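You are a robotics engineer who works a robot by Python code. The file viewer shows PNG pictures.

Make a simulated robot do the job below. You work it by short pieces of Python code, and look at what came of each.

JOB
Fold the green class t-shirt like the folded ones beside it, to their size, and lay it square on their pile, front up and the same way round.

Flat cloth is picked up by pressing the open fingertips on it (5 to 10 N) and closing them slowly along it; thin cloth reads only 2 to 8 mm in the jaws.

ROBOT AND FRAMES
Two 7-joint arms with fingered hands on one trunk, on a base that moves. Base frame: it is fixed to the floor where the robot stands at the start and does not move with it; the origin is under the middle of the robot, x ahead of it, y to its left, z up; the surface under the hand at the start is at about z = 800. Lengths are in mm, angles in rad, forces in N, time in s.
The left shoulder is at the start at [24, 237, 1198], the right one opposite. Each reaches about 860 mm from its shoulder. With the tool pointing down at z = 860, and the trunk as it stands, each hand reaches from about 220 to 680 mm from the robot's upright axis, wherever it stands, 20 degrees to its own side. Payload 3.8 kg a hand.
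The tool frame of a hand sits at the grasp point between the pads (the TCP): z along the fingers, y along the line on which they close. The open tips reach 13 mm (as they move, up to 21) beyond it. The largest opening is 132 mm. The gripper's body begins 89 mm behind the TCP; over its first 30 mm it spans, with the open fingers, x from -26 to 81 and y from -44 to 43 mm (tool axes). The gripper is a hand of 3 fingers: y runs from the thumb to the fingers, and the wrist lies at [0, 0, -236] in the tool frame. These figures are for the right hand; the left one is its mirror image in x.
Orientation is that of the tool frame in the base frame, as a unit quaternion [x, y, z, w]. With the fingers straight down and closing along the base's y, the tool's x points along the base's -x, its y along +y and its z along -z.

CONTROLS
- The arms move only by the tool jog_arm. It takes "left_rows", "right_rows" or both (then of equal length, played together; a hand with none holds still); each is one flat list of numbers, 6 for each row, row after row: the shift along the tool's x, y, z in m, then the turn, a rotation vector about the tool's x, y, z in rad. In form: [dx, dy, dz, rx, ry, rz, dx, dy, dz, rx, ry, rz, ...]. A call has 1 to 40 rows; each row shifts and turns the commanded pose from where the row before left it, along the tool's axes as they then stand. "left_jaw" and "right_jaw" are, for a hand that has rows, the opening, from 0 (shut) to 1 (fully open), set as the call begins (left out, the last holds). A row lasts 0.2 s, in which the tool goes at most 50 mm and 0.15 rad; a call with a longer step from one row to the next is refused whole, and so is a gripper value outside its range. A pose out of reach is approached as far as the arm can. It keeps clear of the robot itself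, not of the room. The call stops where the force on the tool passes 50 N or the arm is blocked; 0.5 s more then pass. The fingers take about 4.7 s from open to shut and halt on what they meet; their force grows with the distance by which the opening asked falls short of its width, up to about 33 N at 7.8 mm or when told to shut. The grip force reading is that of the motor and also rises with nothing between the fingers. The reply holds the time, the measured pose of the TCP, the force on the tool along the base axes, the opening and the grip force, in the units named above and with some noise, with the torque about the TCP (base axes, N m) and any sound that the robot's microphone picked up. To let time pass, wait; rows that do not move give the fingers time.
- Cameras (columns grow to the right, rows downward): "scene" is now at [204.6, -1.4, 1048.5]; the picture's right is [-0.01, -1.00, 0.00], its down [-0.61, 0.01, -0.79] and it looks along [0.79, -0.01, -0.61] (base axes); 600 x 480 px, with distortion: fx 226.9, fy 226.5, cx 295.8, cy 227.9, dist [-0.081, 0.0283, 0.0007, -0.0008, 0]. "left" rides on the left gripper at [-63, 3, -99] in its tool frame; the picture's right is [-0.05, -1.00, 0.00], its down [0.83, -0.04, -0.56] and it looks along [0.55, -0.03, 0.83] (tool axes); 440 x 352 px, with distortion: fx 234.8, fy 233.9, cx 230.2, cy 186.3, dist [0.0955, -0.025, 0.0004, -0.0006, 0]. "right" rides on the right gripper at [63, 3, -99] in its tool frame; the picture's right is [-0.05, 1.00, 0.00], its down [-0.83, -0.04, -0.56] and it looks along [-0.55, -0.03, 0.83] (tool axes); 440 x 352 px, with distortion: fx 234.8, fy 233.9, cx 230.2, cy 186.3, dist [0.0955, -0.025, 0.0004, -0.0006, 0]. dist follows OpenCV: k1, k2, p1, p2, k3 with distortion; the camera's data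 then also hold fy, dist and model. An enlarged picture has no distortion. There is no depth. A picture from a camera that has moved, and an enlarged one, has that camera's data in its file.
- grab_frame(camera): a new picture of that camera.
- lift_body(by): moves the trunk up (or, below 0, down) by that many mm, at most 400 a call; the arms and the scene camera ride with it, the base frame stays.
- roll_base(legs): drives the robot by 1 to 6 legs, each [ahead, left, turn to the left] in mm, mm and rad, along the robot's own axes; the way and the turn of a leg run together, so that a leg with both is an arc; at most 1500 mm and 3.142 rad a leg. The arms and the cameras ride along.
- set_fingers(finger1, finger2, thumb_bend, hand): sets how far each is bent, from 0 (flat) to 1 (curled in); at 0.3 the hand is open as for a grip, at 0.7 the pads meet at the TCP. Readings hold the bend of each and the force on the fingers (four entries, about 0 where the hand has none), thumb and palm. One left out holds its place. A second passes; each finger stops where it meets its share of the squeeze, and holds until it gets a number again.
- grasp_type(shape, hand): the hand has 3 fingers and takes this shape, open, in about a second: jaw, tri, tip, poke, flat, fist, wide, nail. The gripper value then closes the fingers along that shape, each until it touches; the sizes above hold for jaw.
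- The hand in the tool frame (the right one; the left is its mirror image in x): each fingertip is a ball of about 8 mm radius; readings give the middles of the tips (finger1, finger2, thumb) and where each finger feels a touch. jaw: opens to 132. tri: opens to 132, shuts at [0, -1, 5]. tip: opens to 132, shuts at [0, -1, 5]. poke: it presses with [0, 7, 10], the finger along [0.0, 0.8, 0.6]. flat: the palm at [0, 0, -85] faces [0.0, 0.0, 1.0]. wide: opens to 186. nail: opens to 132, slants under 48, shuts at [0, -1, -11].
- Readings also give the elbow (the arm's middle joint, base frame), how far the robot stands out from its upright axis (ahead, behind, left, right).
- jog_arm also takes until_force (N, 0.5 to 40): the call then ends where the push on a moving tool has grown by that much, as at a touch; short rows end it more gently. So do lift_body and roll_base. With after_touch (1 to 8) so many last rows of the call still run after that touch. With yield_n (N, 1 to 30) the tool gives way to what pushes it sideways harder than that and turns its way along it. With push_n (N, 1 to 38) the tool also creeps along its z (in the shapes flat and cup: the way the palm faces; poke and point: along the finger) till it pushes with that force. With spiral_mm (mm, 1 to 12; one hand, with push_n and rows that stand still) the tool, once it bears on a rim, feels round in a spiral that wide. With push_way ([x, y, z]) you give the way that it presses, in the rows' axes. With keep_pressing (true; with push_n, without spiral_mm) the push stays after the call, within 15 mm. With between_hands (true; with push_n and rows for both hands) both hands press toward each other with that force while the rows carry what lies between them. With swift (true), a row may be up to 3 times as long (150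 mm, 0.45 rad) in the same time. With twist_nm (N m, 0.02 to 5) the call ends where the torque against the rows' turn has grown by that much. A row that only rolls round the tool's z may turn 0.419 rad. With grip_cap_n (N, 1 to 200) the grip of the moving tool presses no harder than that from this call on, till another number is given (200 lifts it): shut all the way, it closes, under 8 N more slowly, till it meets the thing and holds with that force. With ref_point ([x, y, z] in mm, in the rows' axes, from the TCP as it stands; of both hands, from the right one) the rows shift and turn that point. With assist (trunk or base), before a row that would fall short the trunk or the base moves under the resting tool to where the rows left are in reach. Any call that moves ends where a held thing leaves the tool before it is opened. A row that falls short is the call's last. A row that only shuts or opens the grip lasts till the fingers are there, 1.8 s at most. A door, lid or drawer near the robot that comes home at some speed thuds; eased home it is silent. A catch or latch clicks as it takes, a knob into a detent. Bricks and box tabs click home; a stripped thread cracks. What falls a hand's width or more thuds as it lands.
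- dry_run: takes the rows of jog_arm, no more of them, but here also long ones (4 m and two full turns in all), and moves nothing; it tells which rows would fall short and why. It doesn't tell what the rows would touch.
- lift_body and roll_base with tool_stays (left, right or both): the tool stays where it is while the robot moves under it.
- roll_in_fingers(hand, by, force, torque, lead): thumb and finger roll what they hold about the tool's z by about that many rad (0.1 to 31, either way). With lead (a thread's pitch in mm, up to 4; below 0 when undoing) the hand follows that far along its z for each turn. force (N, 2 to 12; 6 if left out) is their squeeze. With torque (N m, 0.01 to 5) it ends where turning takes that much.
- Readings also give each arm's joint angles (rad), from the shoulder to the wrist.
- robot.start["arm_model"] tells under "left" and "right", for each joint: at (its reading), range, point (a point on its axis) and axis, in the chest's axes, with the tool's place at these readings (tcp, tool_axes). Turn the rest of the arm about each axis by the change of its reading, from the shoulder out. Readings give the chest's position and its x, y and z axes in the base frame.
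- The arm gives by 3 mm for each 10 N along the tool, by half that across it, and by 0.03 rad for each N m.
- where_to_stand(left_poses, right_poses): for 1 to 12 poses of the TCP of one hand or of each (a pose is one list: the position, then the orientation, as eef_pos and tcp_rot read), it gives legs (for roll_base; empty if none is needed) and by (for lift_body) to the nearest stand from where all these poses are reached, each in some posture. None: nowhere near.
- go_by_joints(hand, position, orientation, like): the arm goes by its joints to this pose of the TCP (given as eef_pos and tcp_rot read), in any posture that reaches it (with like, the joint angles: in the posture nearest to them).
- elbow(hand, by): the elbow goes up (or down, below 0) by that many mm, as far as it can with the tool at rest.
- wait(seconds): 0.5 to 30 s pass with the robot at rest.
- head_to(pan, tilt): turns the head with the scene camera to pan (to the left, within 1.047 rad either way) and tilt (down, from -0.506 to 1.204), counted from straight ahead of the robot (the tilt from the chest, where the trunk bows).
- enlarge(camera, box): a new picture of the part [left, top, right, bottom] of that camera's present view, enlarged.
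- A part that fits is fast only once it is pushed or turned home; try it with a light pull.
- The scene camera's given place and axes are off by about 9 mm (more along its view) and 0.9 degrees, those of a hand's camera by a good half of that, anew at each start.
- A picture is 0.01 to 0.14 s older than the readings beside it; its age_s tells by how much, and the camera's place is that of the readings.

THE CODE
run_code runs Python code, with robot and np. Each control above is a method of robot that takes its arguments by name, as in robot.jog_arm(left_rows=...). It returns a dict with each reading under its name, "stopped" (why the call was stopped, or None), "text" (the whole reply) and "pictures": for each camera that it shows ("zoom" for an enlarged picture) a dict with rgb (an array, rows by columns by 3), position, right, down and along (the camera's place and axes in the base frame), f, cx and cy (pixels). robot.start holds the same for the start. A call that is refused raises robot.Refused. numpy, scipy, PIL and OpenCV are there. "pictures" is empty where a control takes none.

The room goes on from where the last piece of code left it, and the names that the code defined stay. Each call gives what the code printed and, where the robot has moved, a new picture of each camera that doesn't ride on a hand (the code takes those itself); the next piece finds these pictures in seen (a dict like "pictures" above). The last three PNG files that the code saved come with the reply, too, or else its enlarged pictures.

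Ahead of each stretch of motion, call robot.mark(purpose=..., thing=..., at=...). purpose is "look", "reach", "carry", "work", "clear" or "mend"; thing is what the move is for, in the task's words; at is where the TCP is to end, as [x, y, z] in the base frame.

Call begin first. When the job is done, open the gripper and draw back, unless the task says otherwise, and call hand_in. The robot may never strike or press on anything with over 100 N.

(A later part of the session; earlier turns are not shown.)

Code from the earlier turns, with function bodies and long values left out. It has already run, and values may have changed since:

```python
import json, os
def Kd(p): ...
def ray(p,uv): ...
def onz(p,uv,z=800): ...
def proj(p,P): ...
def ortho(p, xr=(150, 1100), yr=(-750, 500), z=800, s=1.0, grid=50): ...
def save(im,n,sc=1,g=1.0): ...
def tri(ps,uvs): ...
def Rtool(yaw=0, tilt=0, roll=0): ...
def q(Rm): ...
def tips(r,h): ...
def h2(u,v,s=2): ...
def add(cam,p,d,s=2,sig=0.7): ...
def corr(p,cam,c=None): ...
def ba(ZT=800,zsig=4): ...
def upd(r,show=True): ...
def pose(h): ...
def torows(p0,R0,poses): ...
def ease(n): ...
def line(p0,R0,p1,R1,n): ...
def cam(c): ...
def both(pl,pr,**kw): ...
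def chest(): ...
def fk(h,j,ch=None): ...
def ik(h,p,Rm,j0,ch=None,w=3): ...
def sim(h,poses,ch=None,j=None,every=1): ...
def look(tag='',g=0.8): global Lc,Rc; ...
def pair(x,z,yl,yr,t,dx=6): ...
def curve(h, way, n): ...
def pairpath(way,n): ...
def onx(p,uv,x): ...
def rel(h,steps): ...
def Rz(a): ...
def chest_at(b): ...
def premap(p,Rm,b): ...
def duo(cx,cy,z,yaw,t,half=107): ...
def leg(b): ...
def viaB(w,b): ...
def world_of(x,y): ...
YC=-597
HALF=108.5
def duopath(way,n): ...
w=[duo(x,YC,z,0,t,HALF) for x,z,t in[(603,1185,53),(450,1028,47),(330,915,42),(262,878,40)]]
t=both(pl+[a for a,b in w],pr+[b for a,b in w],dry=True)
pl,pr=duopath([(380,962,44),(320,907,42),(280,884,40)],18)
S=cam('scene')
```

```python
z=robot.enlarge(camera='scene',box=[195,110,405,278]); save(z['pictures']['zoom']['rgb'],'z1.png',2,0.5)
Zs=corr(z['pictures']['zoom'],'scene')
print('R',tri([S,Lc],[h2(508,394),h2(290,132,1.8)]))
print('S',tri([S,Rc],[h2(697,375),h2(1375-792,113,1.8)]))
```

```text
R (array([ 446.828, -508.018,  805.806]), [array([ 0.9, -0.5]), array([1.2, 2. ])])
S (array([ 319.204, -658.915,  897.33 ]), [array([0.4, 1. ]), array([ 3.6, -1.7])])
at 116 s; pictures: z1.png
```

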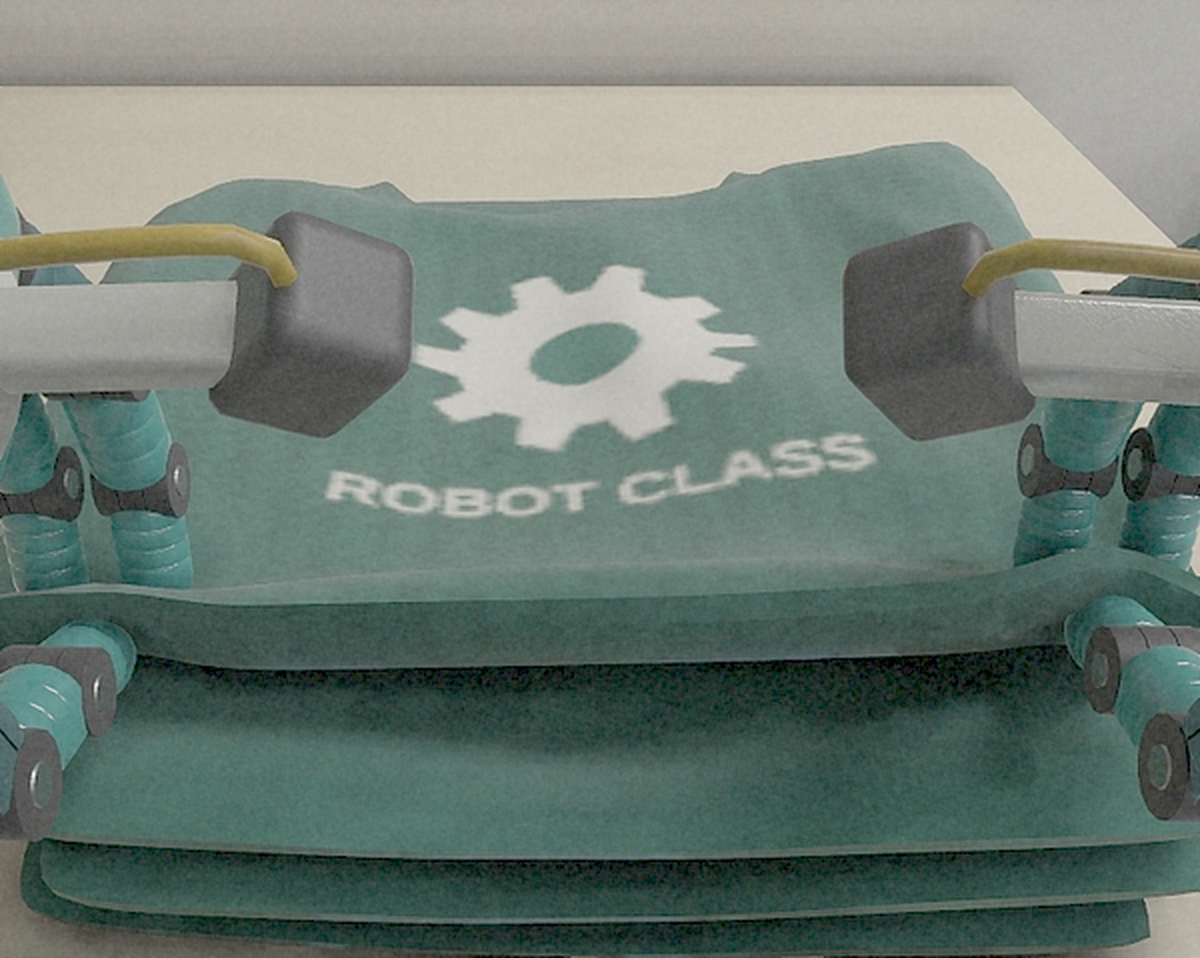

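```python
robot.mark(purpose='carry',thing='green class t-shirt',at=[258,-488,887])
a,b=duo(258,YC,883,0,38,HALF)
both(line(*pose('left'),*a,6),line(*pose('right'),*b,6))
S=cam('scene'); save(S['rgb'],'s.png',2,0.6); look()
save(ortho(S,xr=(180,680),yr=(-850,-350),z=875,s=1.8),'o.png',1,0.6)
```

```text
t 118.0 stopped None base [-130.6, -587.2, 0.012] out [420.0, 280.0, 440.0, 470.0]
  left [258.3, -488.7, 887.2] y [0.79 0.01 0.62] z [ 0.62 -0.   -0.79] F [1.5, -0.3, 1.8] w 4.5 g 33.3 elb [184.0, -218.9, 1182.1]
     j [1.52, 0.798, -1.724, 2.361, -2.564, 1.511, -1.079] tips [[-12.3, 5.0, 6.2], [12.1, 4.1, 5.2], [-0.4, -14.7, 2.9]] ff [0.1, 0.0, 0.1, 0.0, 0.0, 0.0]
  right [257.2, -705.7, 879.1] y [0.79 0.   0.62] z [ 0.62 -0.   -0.79] F [1.1, 1.4, 0.4] w 7.8 g 33.1 elb [174.0, -980.1, 1166.0]
     j [1.429, 0.88, -1.691, 2.395, 0.524, -1.52, 2.0] tips [[12.0, 10.4, 4.1], [-11.9, 8.5, 4.9], [-0.1, -7.8, 2.2]] ff [0.0, 0.0, 0.0, 0.0, 0.0, 0.0]
  >> ["left joints allow a turn about the tool's z of: [2.967, -4.712]", "right joints allow a turn about the tool's z of: [2.618, -5.934]"]
at 118 s; pictures: scene, s.png, h.png, o.png
```

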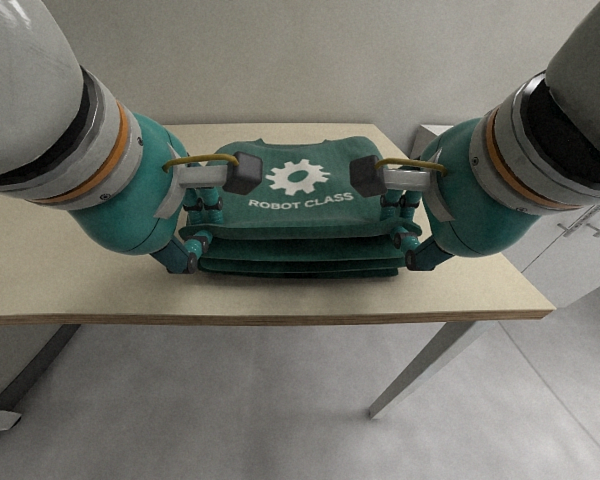

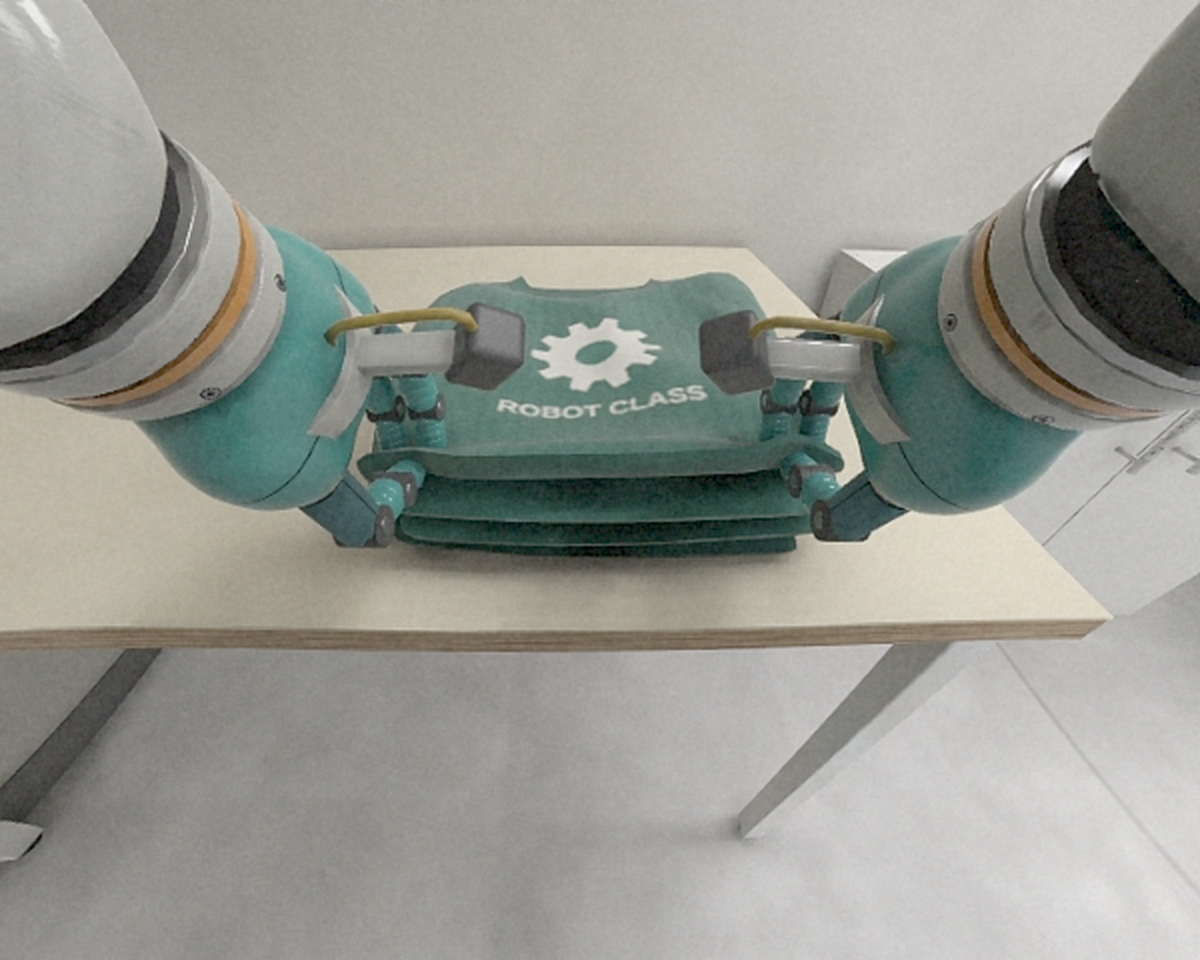

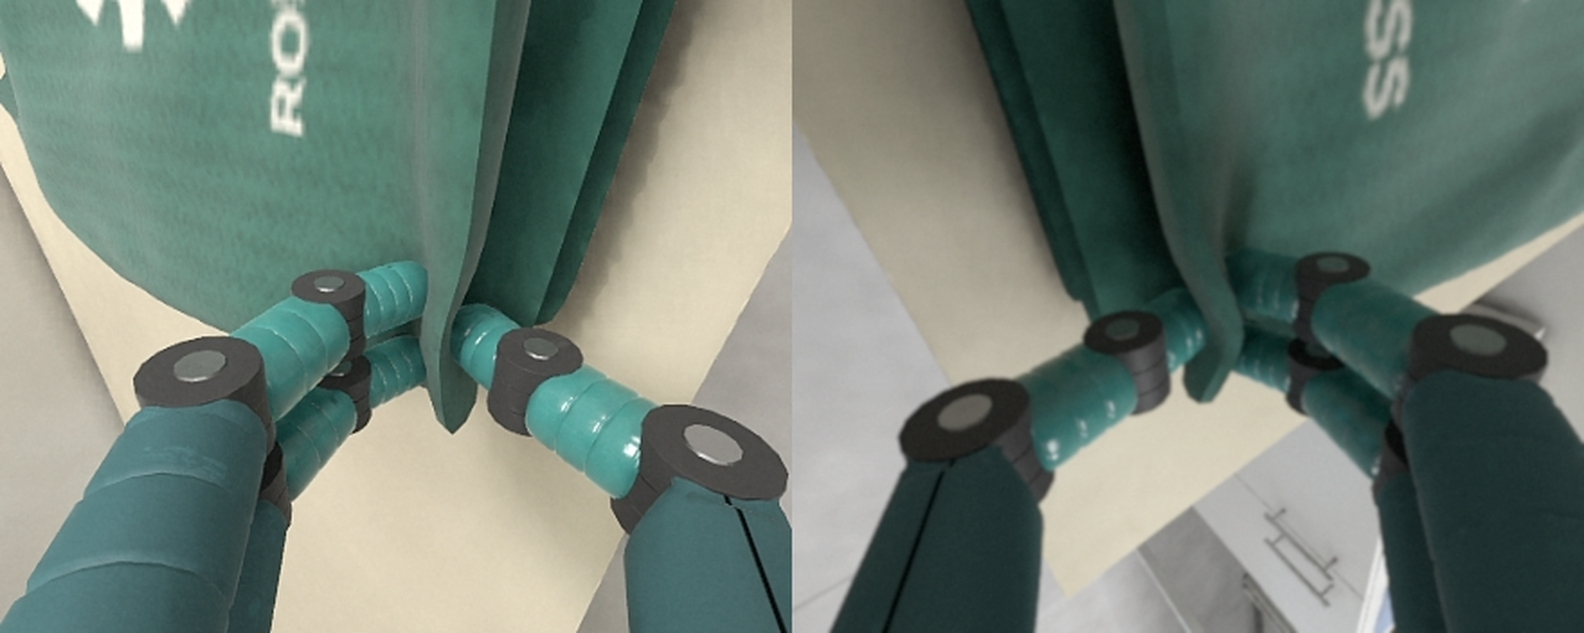

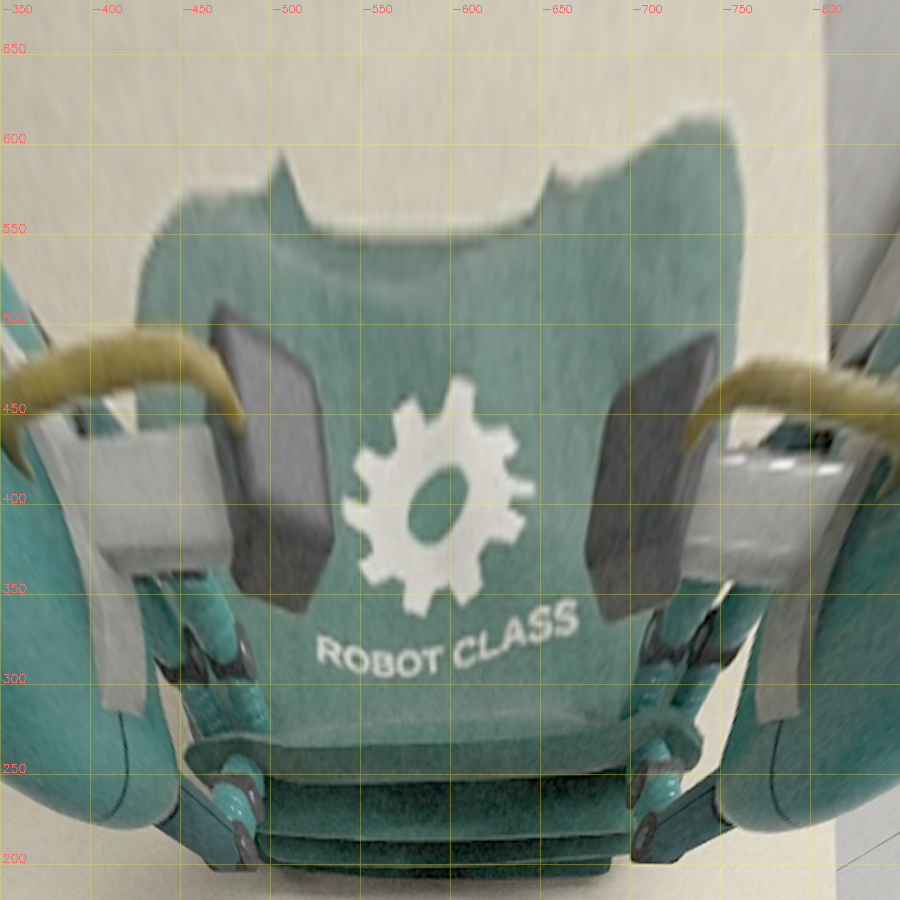

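```python
def retreat(h,sg):
    p,Rm=pose(h)
    st=[(0,0,1,38),(-1,0,3,38),(-2,0,5,38),(-4,0,7,38),(-7,0,9,37),(-12,0,12,36),(-19,0,17,35),(-27,0,25,33),(-35,2,37,31),(-41,7,55,28),(-42,17,78,24),(-36,32,102,20),(-24,50,124,17),(-10,68,142,14),(3,82,154,12),(10,90,160,11)]
    return [(p+np.array([x,sg*y,z],float),Rtool(0,t)) for x,y,z,t in st]
pl,pr=retreat('left',1),retreat('right',-1)
t=both(pl,pr,dry=True)
if t.startswith('every row'):
    robot.mark(purpose='clear',thing='green class t-shirt',at=[268,-399,1047])
    both(pl,pr,left_jaw=0.45,right_jaw=0.45)
    S=cam('scene'); save(S['rgb'],'s.png',2,0.6); look()
    save(ortho(S,xr=(180,680),yr=(-850,-350),z=875,s=1.8),'o.png',1,0.6)
```

```text
every row is in reach
left fingertips at the last pose, as now bent (base frame): [[273.0, -410.0, 1042.0], [272.0, -386.0, 1043.0], [253.0, -399.0, 1042.0]]
right fingertips at the last pose, as now bent (base frame): [[279.0, -784.0, 1036.0], [278.0, -808.0, 1036.0], [261.0, -796.0, 1035.0]]
t 122.6 stopped None base [-130.6, -587.2, 0.012] out [460.0, 280.0, 530.0, 550.0]
  left [267.6, -398.3, 1046.9] y [ 0.98 -0.    0.19] z [ 0.19  0.   -0.98] F [-0.1, 0.2, -0.4] w 59.6 g 0.0 elb [99.9, -125.8, 1297.2]
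     j [1.777, 1.265, -1.379, 2.157, -1.468, 1.421, -1.874] tips [[-11.3, 38.8, 6.0], [11.7, 38.6, 4.7], [-0.1, -39.4, 4.1]] ff [0.0, 0.0, 0.1, 0.0, 0.0, 0.0]
  right [268.6, -796.4, 1038.2] y [0.98 0.01 0.19] z [ 0.19  0.01 -0.98] F [0.1, 0.3, 0.2] w 60.2 g 0.0 elb [109.9, -1062.9, 1192.0]
     j [1.26, 1.182, -0.764, 2.166, 1.527, -1.758, 1.222] tips [[11.5, 38.5, 4.9], [-11.8, 37.4, 4.4], [0.1, -39.0, 3.6]] ff [0.1, 0.0, 0.1, 0.0, 0.0, 0.0]
  >> ["left joints allow a turn about the tool's z of: [1.047, -4.887]", "right joints allow a turn about the tool's z of: [1.745, -4.189]"]
at 123 s; pictures: scene, s.png, h.png, o.png
```

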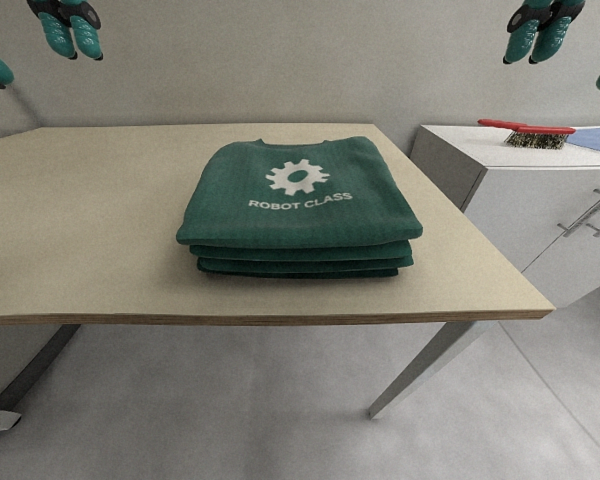

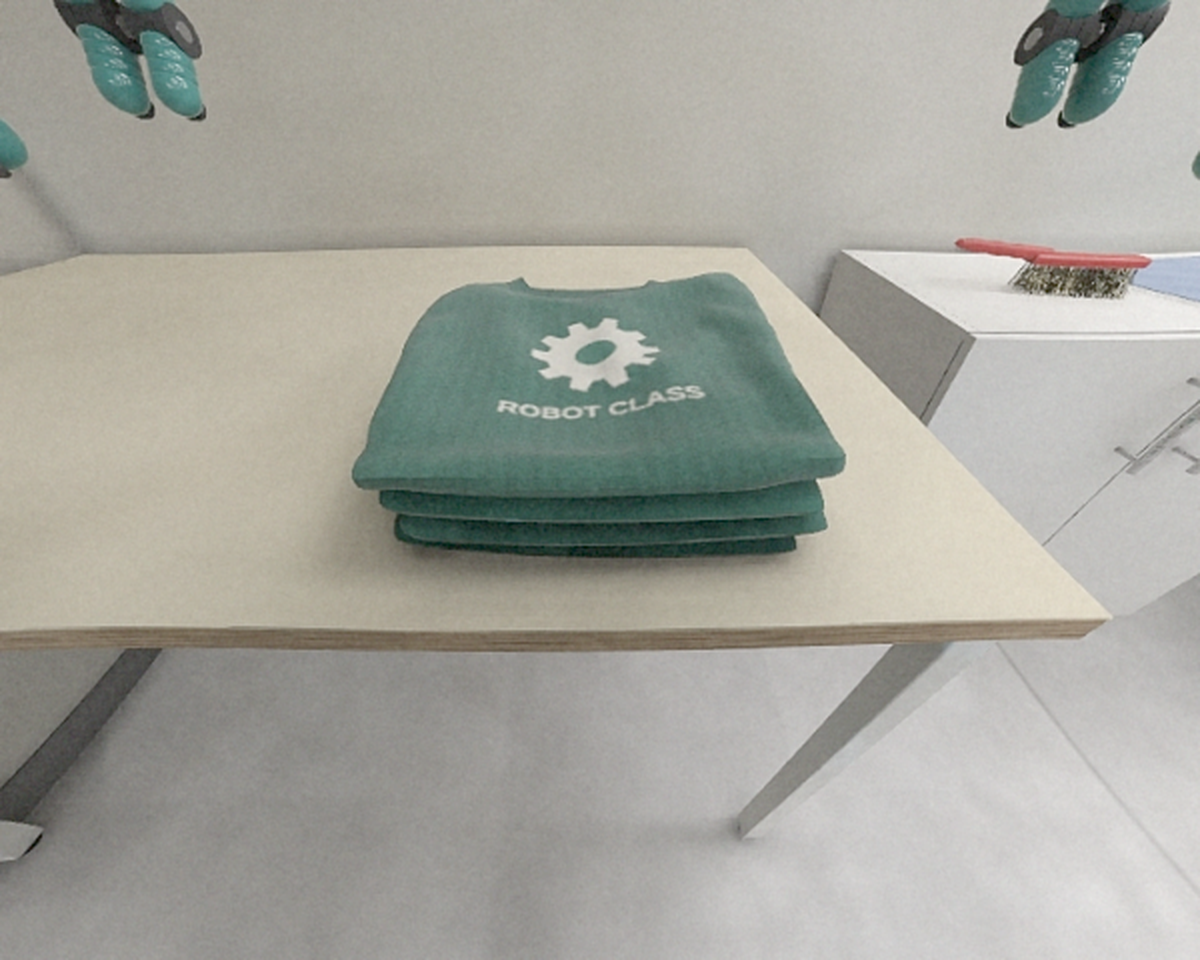

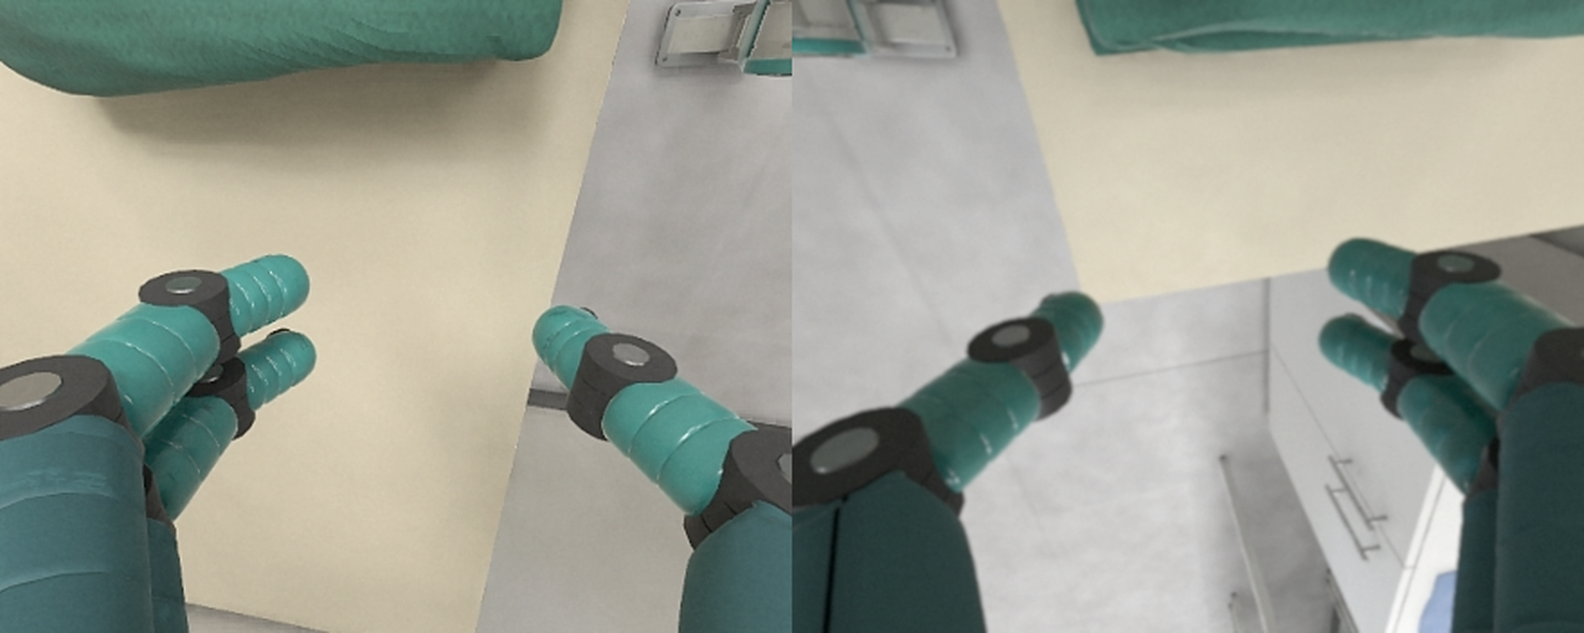

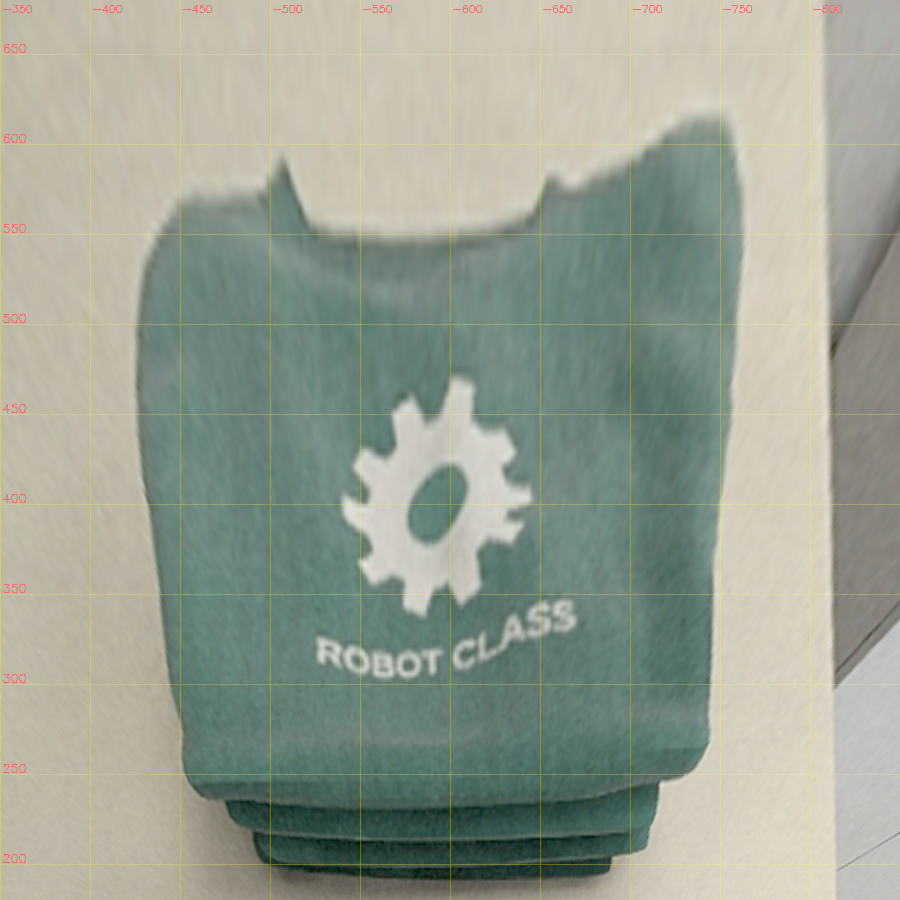

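```python
print(Lc['position'],Rc['position'])
for z in (865,885):
    print(z,'left',onz(Lc,[h2(u,v,1.8) for u,v in[(2,62),(40,85),(90,96),(180,90),(280,73),(380,62),(470,58),(535,58),(556,30)]],z).round(0)[:,:2].tolist())
    print(z,'right',onz(Rc,[h2(u-792,v,1.8) for u,v in[(1078,10),(1100,55),(1160,48),(1260,53),(1340,45),(1450,37),(1580,35)]],z).round(0)[:,:2].tolist())
z=robot.enlarge(camera='scene',box=[165,105,435,321]); save(z['pictures']['zoom']['rgb'],'z1.png',2,0.55)
a=ortho(Lc,xr=(180,680),yr=(-520,-380),z=875,s=1.8); b=ortho(Rc,xr=(180,680),yr=(-810,-670),z=875,s=1.8)
save(np.hstack([a,b]),'o.png',1,0.6)
# side silhouettes: meet scene rays with the hand cameras' edge planes
def edgez(hc,huv,suv):
    out=[]
    for uv in suv:
        best=None
        for z in np.arange(850,925,1.):
            X=onz(S,[uv],z)[0]; E=onz(hc,huv,z); o=np.argsort(E[:,0]); d=abs(np.interp(X[0],E[o,0],E[o,1])-X[1])
            if best is None or d<best[0]: best=(d,X)
        out.append(best[1].round(0).tolist())
    return out
print(edgez(Lc,[h2(u,v,1.8) for u,v in[(2,62),(40,85),(90,96),(180,90),(280,73),(380,62),(470,58),(535,58)]],[h2(353,472),h2(370,425),h2(390,378),h2(408,338),h2(432,305)]))
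print(edgez(Rc,[h2(u-792,v,1.8) for u,v in[(1110,42),(1160,40),(1260,53),(1340,45),(1450,37),(1580,35)]],[h2(845,458),h2(820,412),h2(795,372),h2(770,325),h2(750,292)]))
```

```text
[ 254.465 -462.641 1140.491] [ 252.236 -732.986 1134.399]
865 left [[575.0, -437.0], [555.0, -426.0], [521.0, -423.0], [457.0, -432.0], [390.0, -445.0], [330.0, -454.0], [281.0, -458.0], [248.0, -459.0], [240.0, -471.0]]
865 right [[243.0, -721.0], [249.0, -738.0], [280.0, -737.0], [333.0, -743.0], [378.0, -743.0], [443.0, -745.0], [525.0, -752.0]]
885 left [[552.0, -438.0], [533.0, -429.0], [502.0, -426.0], [443.0, -434.0], [381.0, -447.0], [325.0, -455.0], [279.0, -458.0], [248.0, -459.0], [241.0, -470.0]]
885 right [[243.0, -722.0], [249.0, -738.0], [278.0, -737.0], [327.0, -742.0], [369.0, -742.0], [429.0, -744.0], [504.0, -750.0]]
[[242.0, -459.0, 882.0], [275.0, -459.0, 890.0], [324.0, -455.0, 894.0], [393.0, -444.0, 891.0], [515.0, -424.0, 871.0]]
[[252.0, -733.0, 885.0], [300.0, -737.0, 884.0], [358.0, -742.0, 881.0], [430.0, -744.0, 887.0], [515.0, -750.0, 886.0]]
at 123 s; pictures: z1.png, o.png
```

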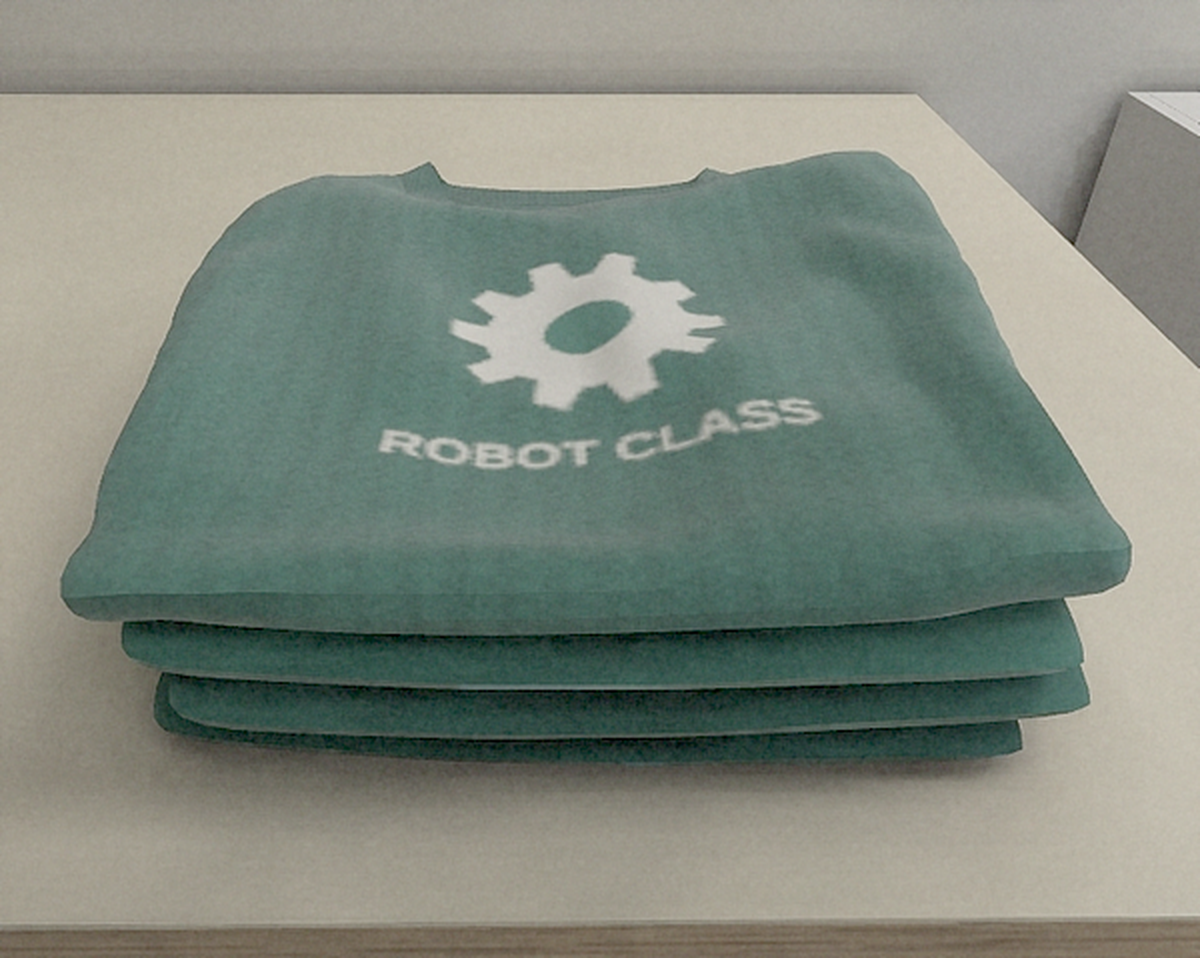

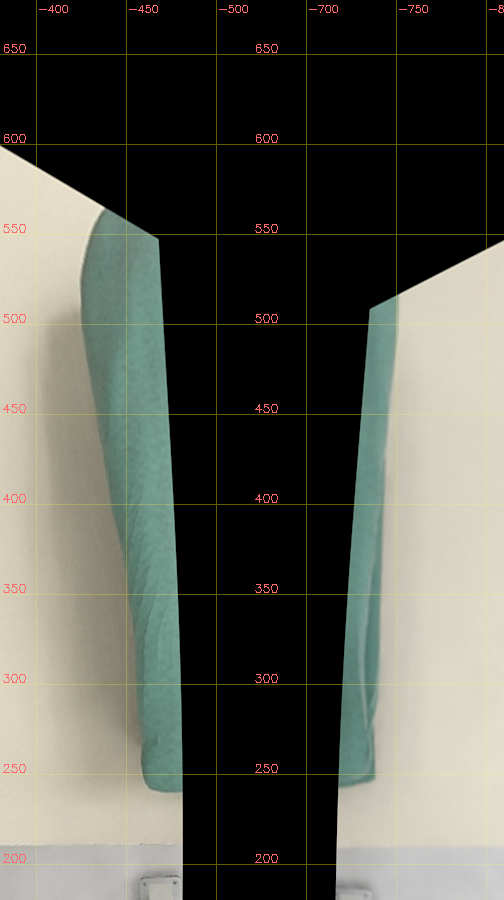

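```python
import shutil
print(shutil.which('gcc'), shutil.which('cc'), os.cpu_count())
a=robot.enlarge(camera='scene',box=[170,125,280,213])['pictures']['zoom']; b=robot.enlarge(camera='scene',box=[320,125,430,213])['pictures']['zoom']
save(np.hstack([a['rgb'],b['rgb']]),'z1.png',1.4,0.5)
a=robot.enlarge(camera='left',box=[0,0,170,136])['pictures']['zoom']; b=robot.enlarge(camera='left',box=[160,0,330,136])['pictures']['zoom']
c=robot.enlarge(camera='right',box=[140,0,290,120])['pictures']['zoom']; d=robot.enlarge(camera='right',box=[290,0,440,120])['pictures']['zoom']
save(np.vstack([np.hstack([a['rgb'][:200],b['rgb'][:200]]),np.hstack([c['rgb'][:200],d['rgb'][:200]])]),'z2.png',1.9,0.6)
```

```text
None None 2
at 123 s; pictures: z1.png, z2.png
```

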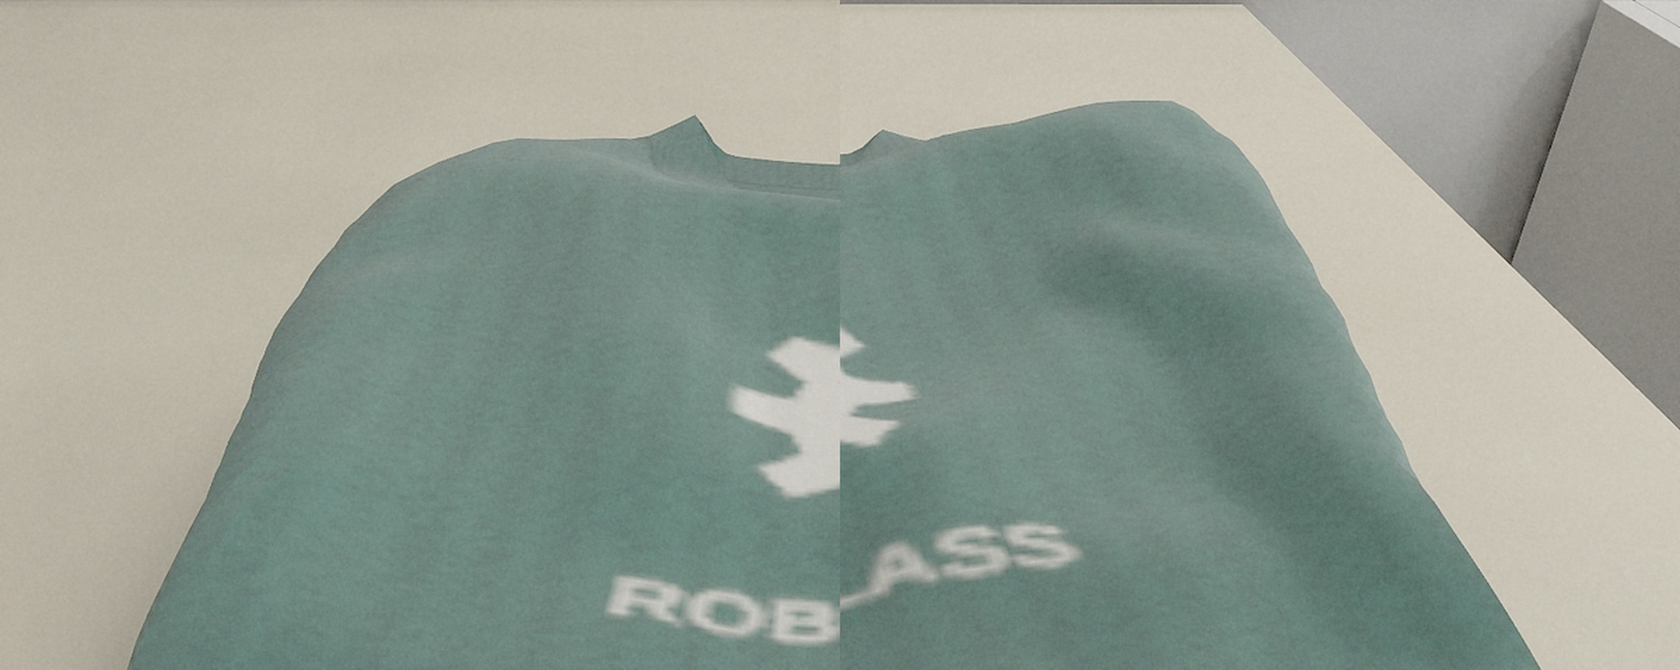

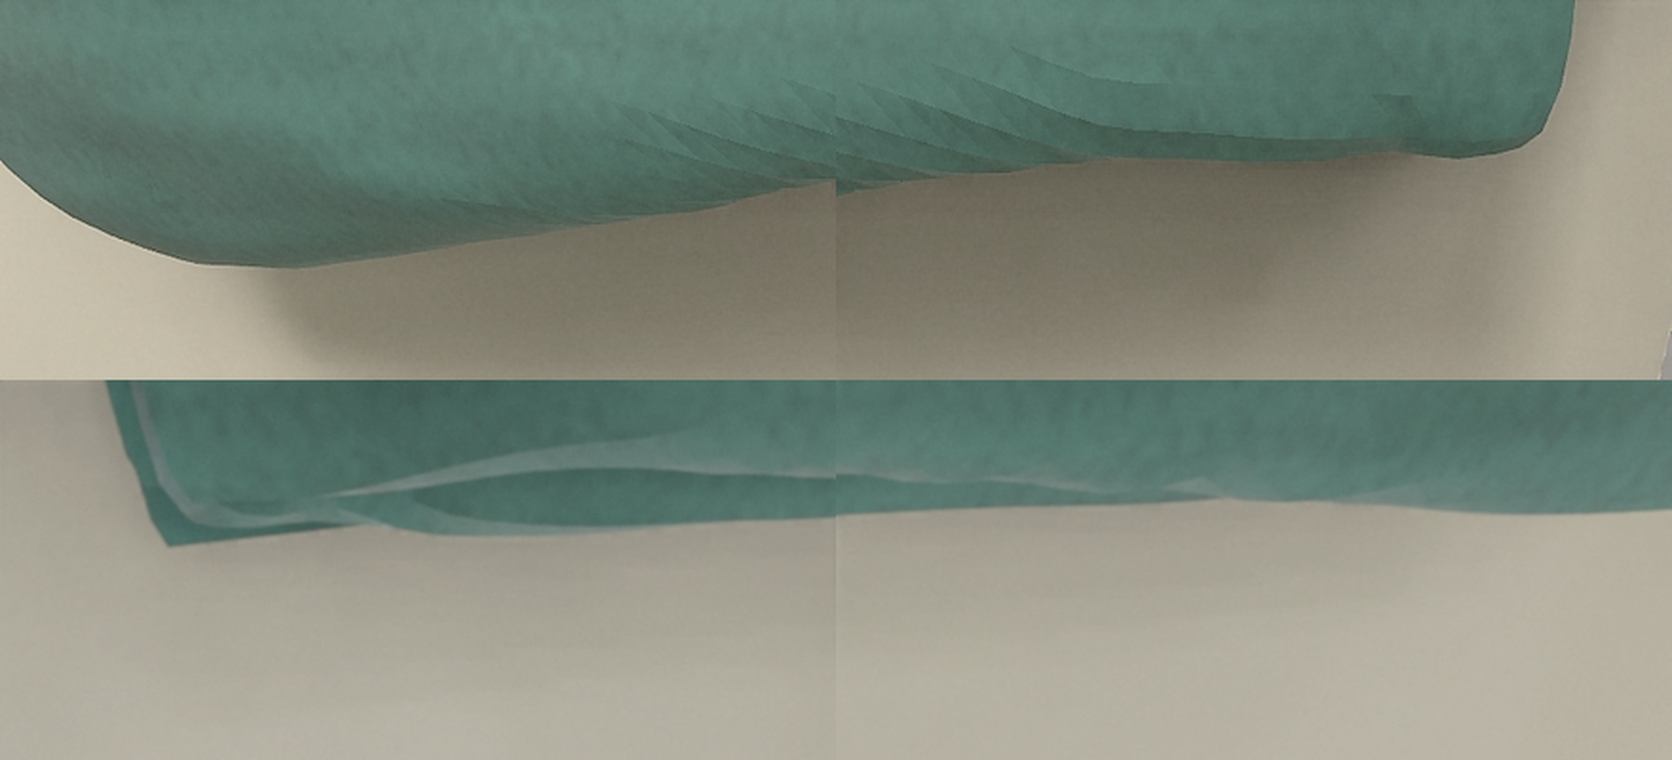

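```python
SF=S
a=(np.array([484,-415,985.]),Rtool(0,2)); b=(np.array([484,-770,977.]),Rtool(0,2))
pl=line(*pose('left'),*a,11); pr=line(*pose('right'),*b,11)
t=both(pl+[([484,-392,876],Rtool(0,1)),([484,-450,876],Rtool(0,1))],pr+[([484,-785,868],Rtool(0,1)),([484,-742,868],Rtool(0,1))],dry=True)
if t.startswith('every row'):
    robot.mark(purpose='reach',thing='green class t-shirt',at=[484,-415,985])
    both(pl,pr,left_jaw=0.55,right_jaw=0.55)
    look()
    a=ortho(Lc,xr=(330,680),yr=(-560,-360),z=875,s=2.2); b=ortho(Rc,xr=(330,680),yr=(-830,-630),z=875,s=2.2)
    save(np.hstack([a,b]),'o.png',1,0.6)
```

```text
every row is in reach
left fingertips at the last pose, as now bent (base frame): [[521.0, -461.0, 870.0], [521.0, -437.0, 870.0], [444.0, -449.0, 870.0]]
right fingertips at the last pose, as now bent (base frame): [[522.0, -731.0, 863.0], [522.0, -755.0, 863.0], [445.0, -743.0, 863.0]]
t 125.3 stopped None base [-130.6, -587.2, 0.012] out [690.0, 280.0, 370.0, 390.0]
  left [483.7, -413.9, 984.4] y [1.   0.   0.03] z [ 0.03  0.   -1.  ] F [0.1, 0.4, 0.0] w 71.7 g 0.0 elb [205.0, -290.0, 1228.1]
     j [1.698, 0.623, -1.436, 0.819, -1.415, 1.504, -2.609] tips [[-12.2, 44.2, 5.1], [12.0, 43.7, 5.4], [-0.1, -44.9, 4.5]] ff [0.0, 0.0, 0.0, 0.0, 0.0, 0.0]
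  right [483.5, -769.9, 977.4] y [ 1.   -0.    0.04] z [ 0.04  0.   -1.  ] F [-0.1, 0.4, 0.0] w 71.7 g 0.0 elb [207.2, -898.0, 1178.1]
     j [1.499, 0.621, -0.97, 0.888, 1.325, -1.681, 0.539] tips [[11.3, 43.8, 5.3], [-12.1, 43.7, 5.4], [0.2, -45.2, 4.5]] ff [0.1, 0.0, 0.0, 0.0, 0.0, 0.1]
  >> ["left joints allow a turn about the tool's z of: [0.349, -5.585]", "right joints allow a turn about the tool's z of: [2.443, -3.491]"]
at 125 s; pictures: scene, h.png, o.png
```

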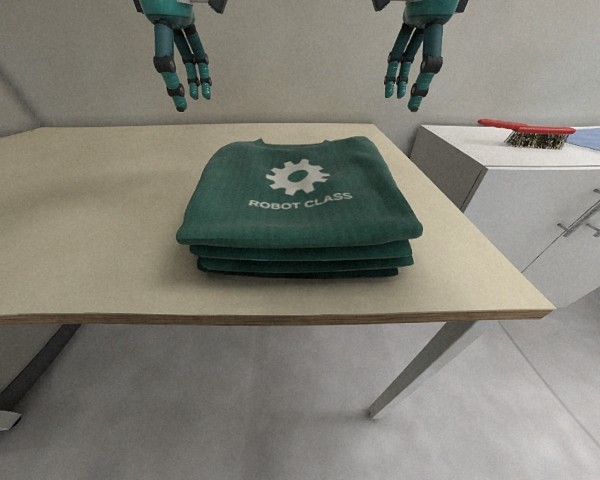

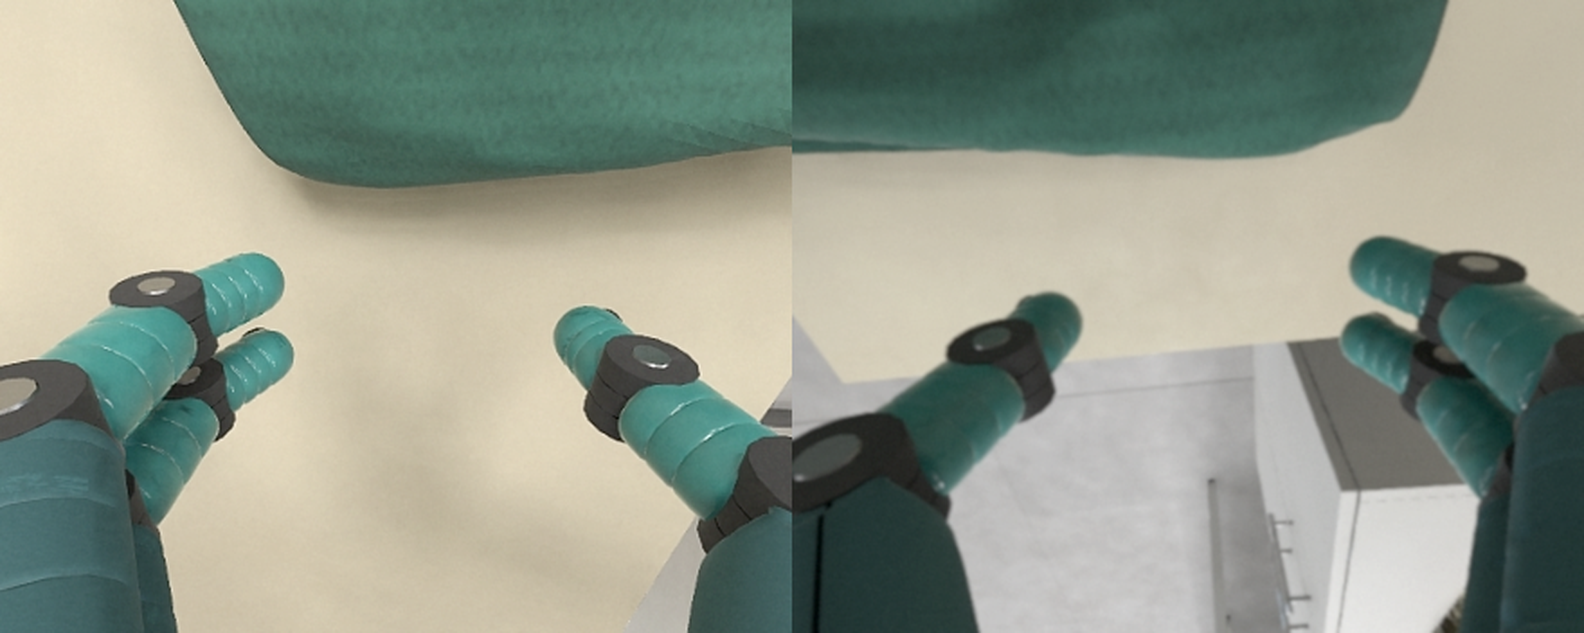

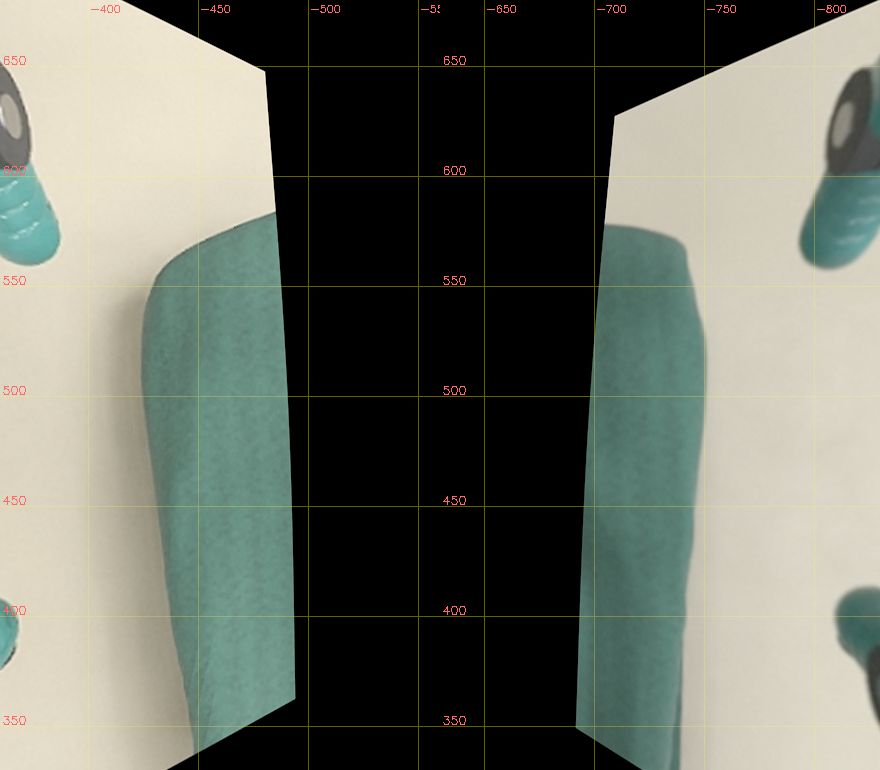

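```python
robot.mark(purpose='work',thing='green class t-shirt',at=[484,-447,876])
pl=curve('left',[(np.array([484,-395,925.]),Rtool(0,1)),(np.array([484,-393,882.]),Rtool(0,0))],7)
pr=curve('right',[(np.array([480,-783,917.]),Rtool(0,1)),(np.array([478,-784,874.]),Rtool(0,0))],7)
pl+=[(np.array([484,-399,877.]),Rtool())]+line(np.array([484,-399,877.]),Rtool(),[484,-447,876],Rtool(),10)
pr+=[(np.array([478,-780,869.]),Rtool())]+line(np.array([478,-780,869.]),Rtool(),[478,-742,868],Rtool(),10)
both(pl,pr)
S=cam('scene'); look()
z=robot.enlarge(camera='scene',box=[165,80,435,296]); save(z['pictures']['zoom']['rgb'],'z1.png',2,0.55)
```

```text
t 129.4 stopped None base [-130.6, -587.2, 0.012] out [690.0, 280.0, 320.0, 350.0]
  left [484.9, -445.2, 877.2] y [1.   0.01 0.01] z [ 0.01  0.   -1.  ] F [0.3, 4.8, 4.7] w 71.7 g 0.1 elb [210.0, -338.1, 1164.9]
     j [1.566, 0.421, -1.464, 0.606, -1.456, 1.381, -2.651] tips [[-11.7, 44.9, 6.0], [12.0, 43.7, 5.4], [-0.1, -44.9, 4.5]] ff [0.1, 0.0, 0.0, 0.1, 0.0, 0.0]
  right [478.0, -742.8, 867.4] y [ 1.   -0.01  0.  ] z [ 0. -0. -1.] F [-0.1, -0.2, -0.1] w 71.7 g 0.1 elb [205.0, -863.0, 1126.8]
     j [1.393, 0.471, -1.033, 0.738, 1.279, -1.52, 0.517] tips [[11.3, 43.8, 5.3], [-12.1, 43.7, 5.4], [0.2, -45.2, 4.5]] ff [0.0, 0.0, 0.0, 0.0, 0.1, 0.1]
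  >> ["left joints allow a turn about the tool's z of: [0.349, -5.585]", "right joints allow a turn about the tool's z of: [2.443, -3.491]"]
at 130 s; pictures: scene, h.png, z1.png
```

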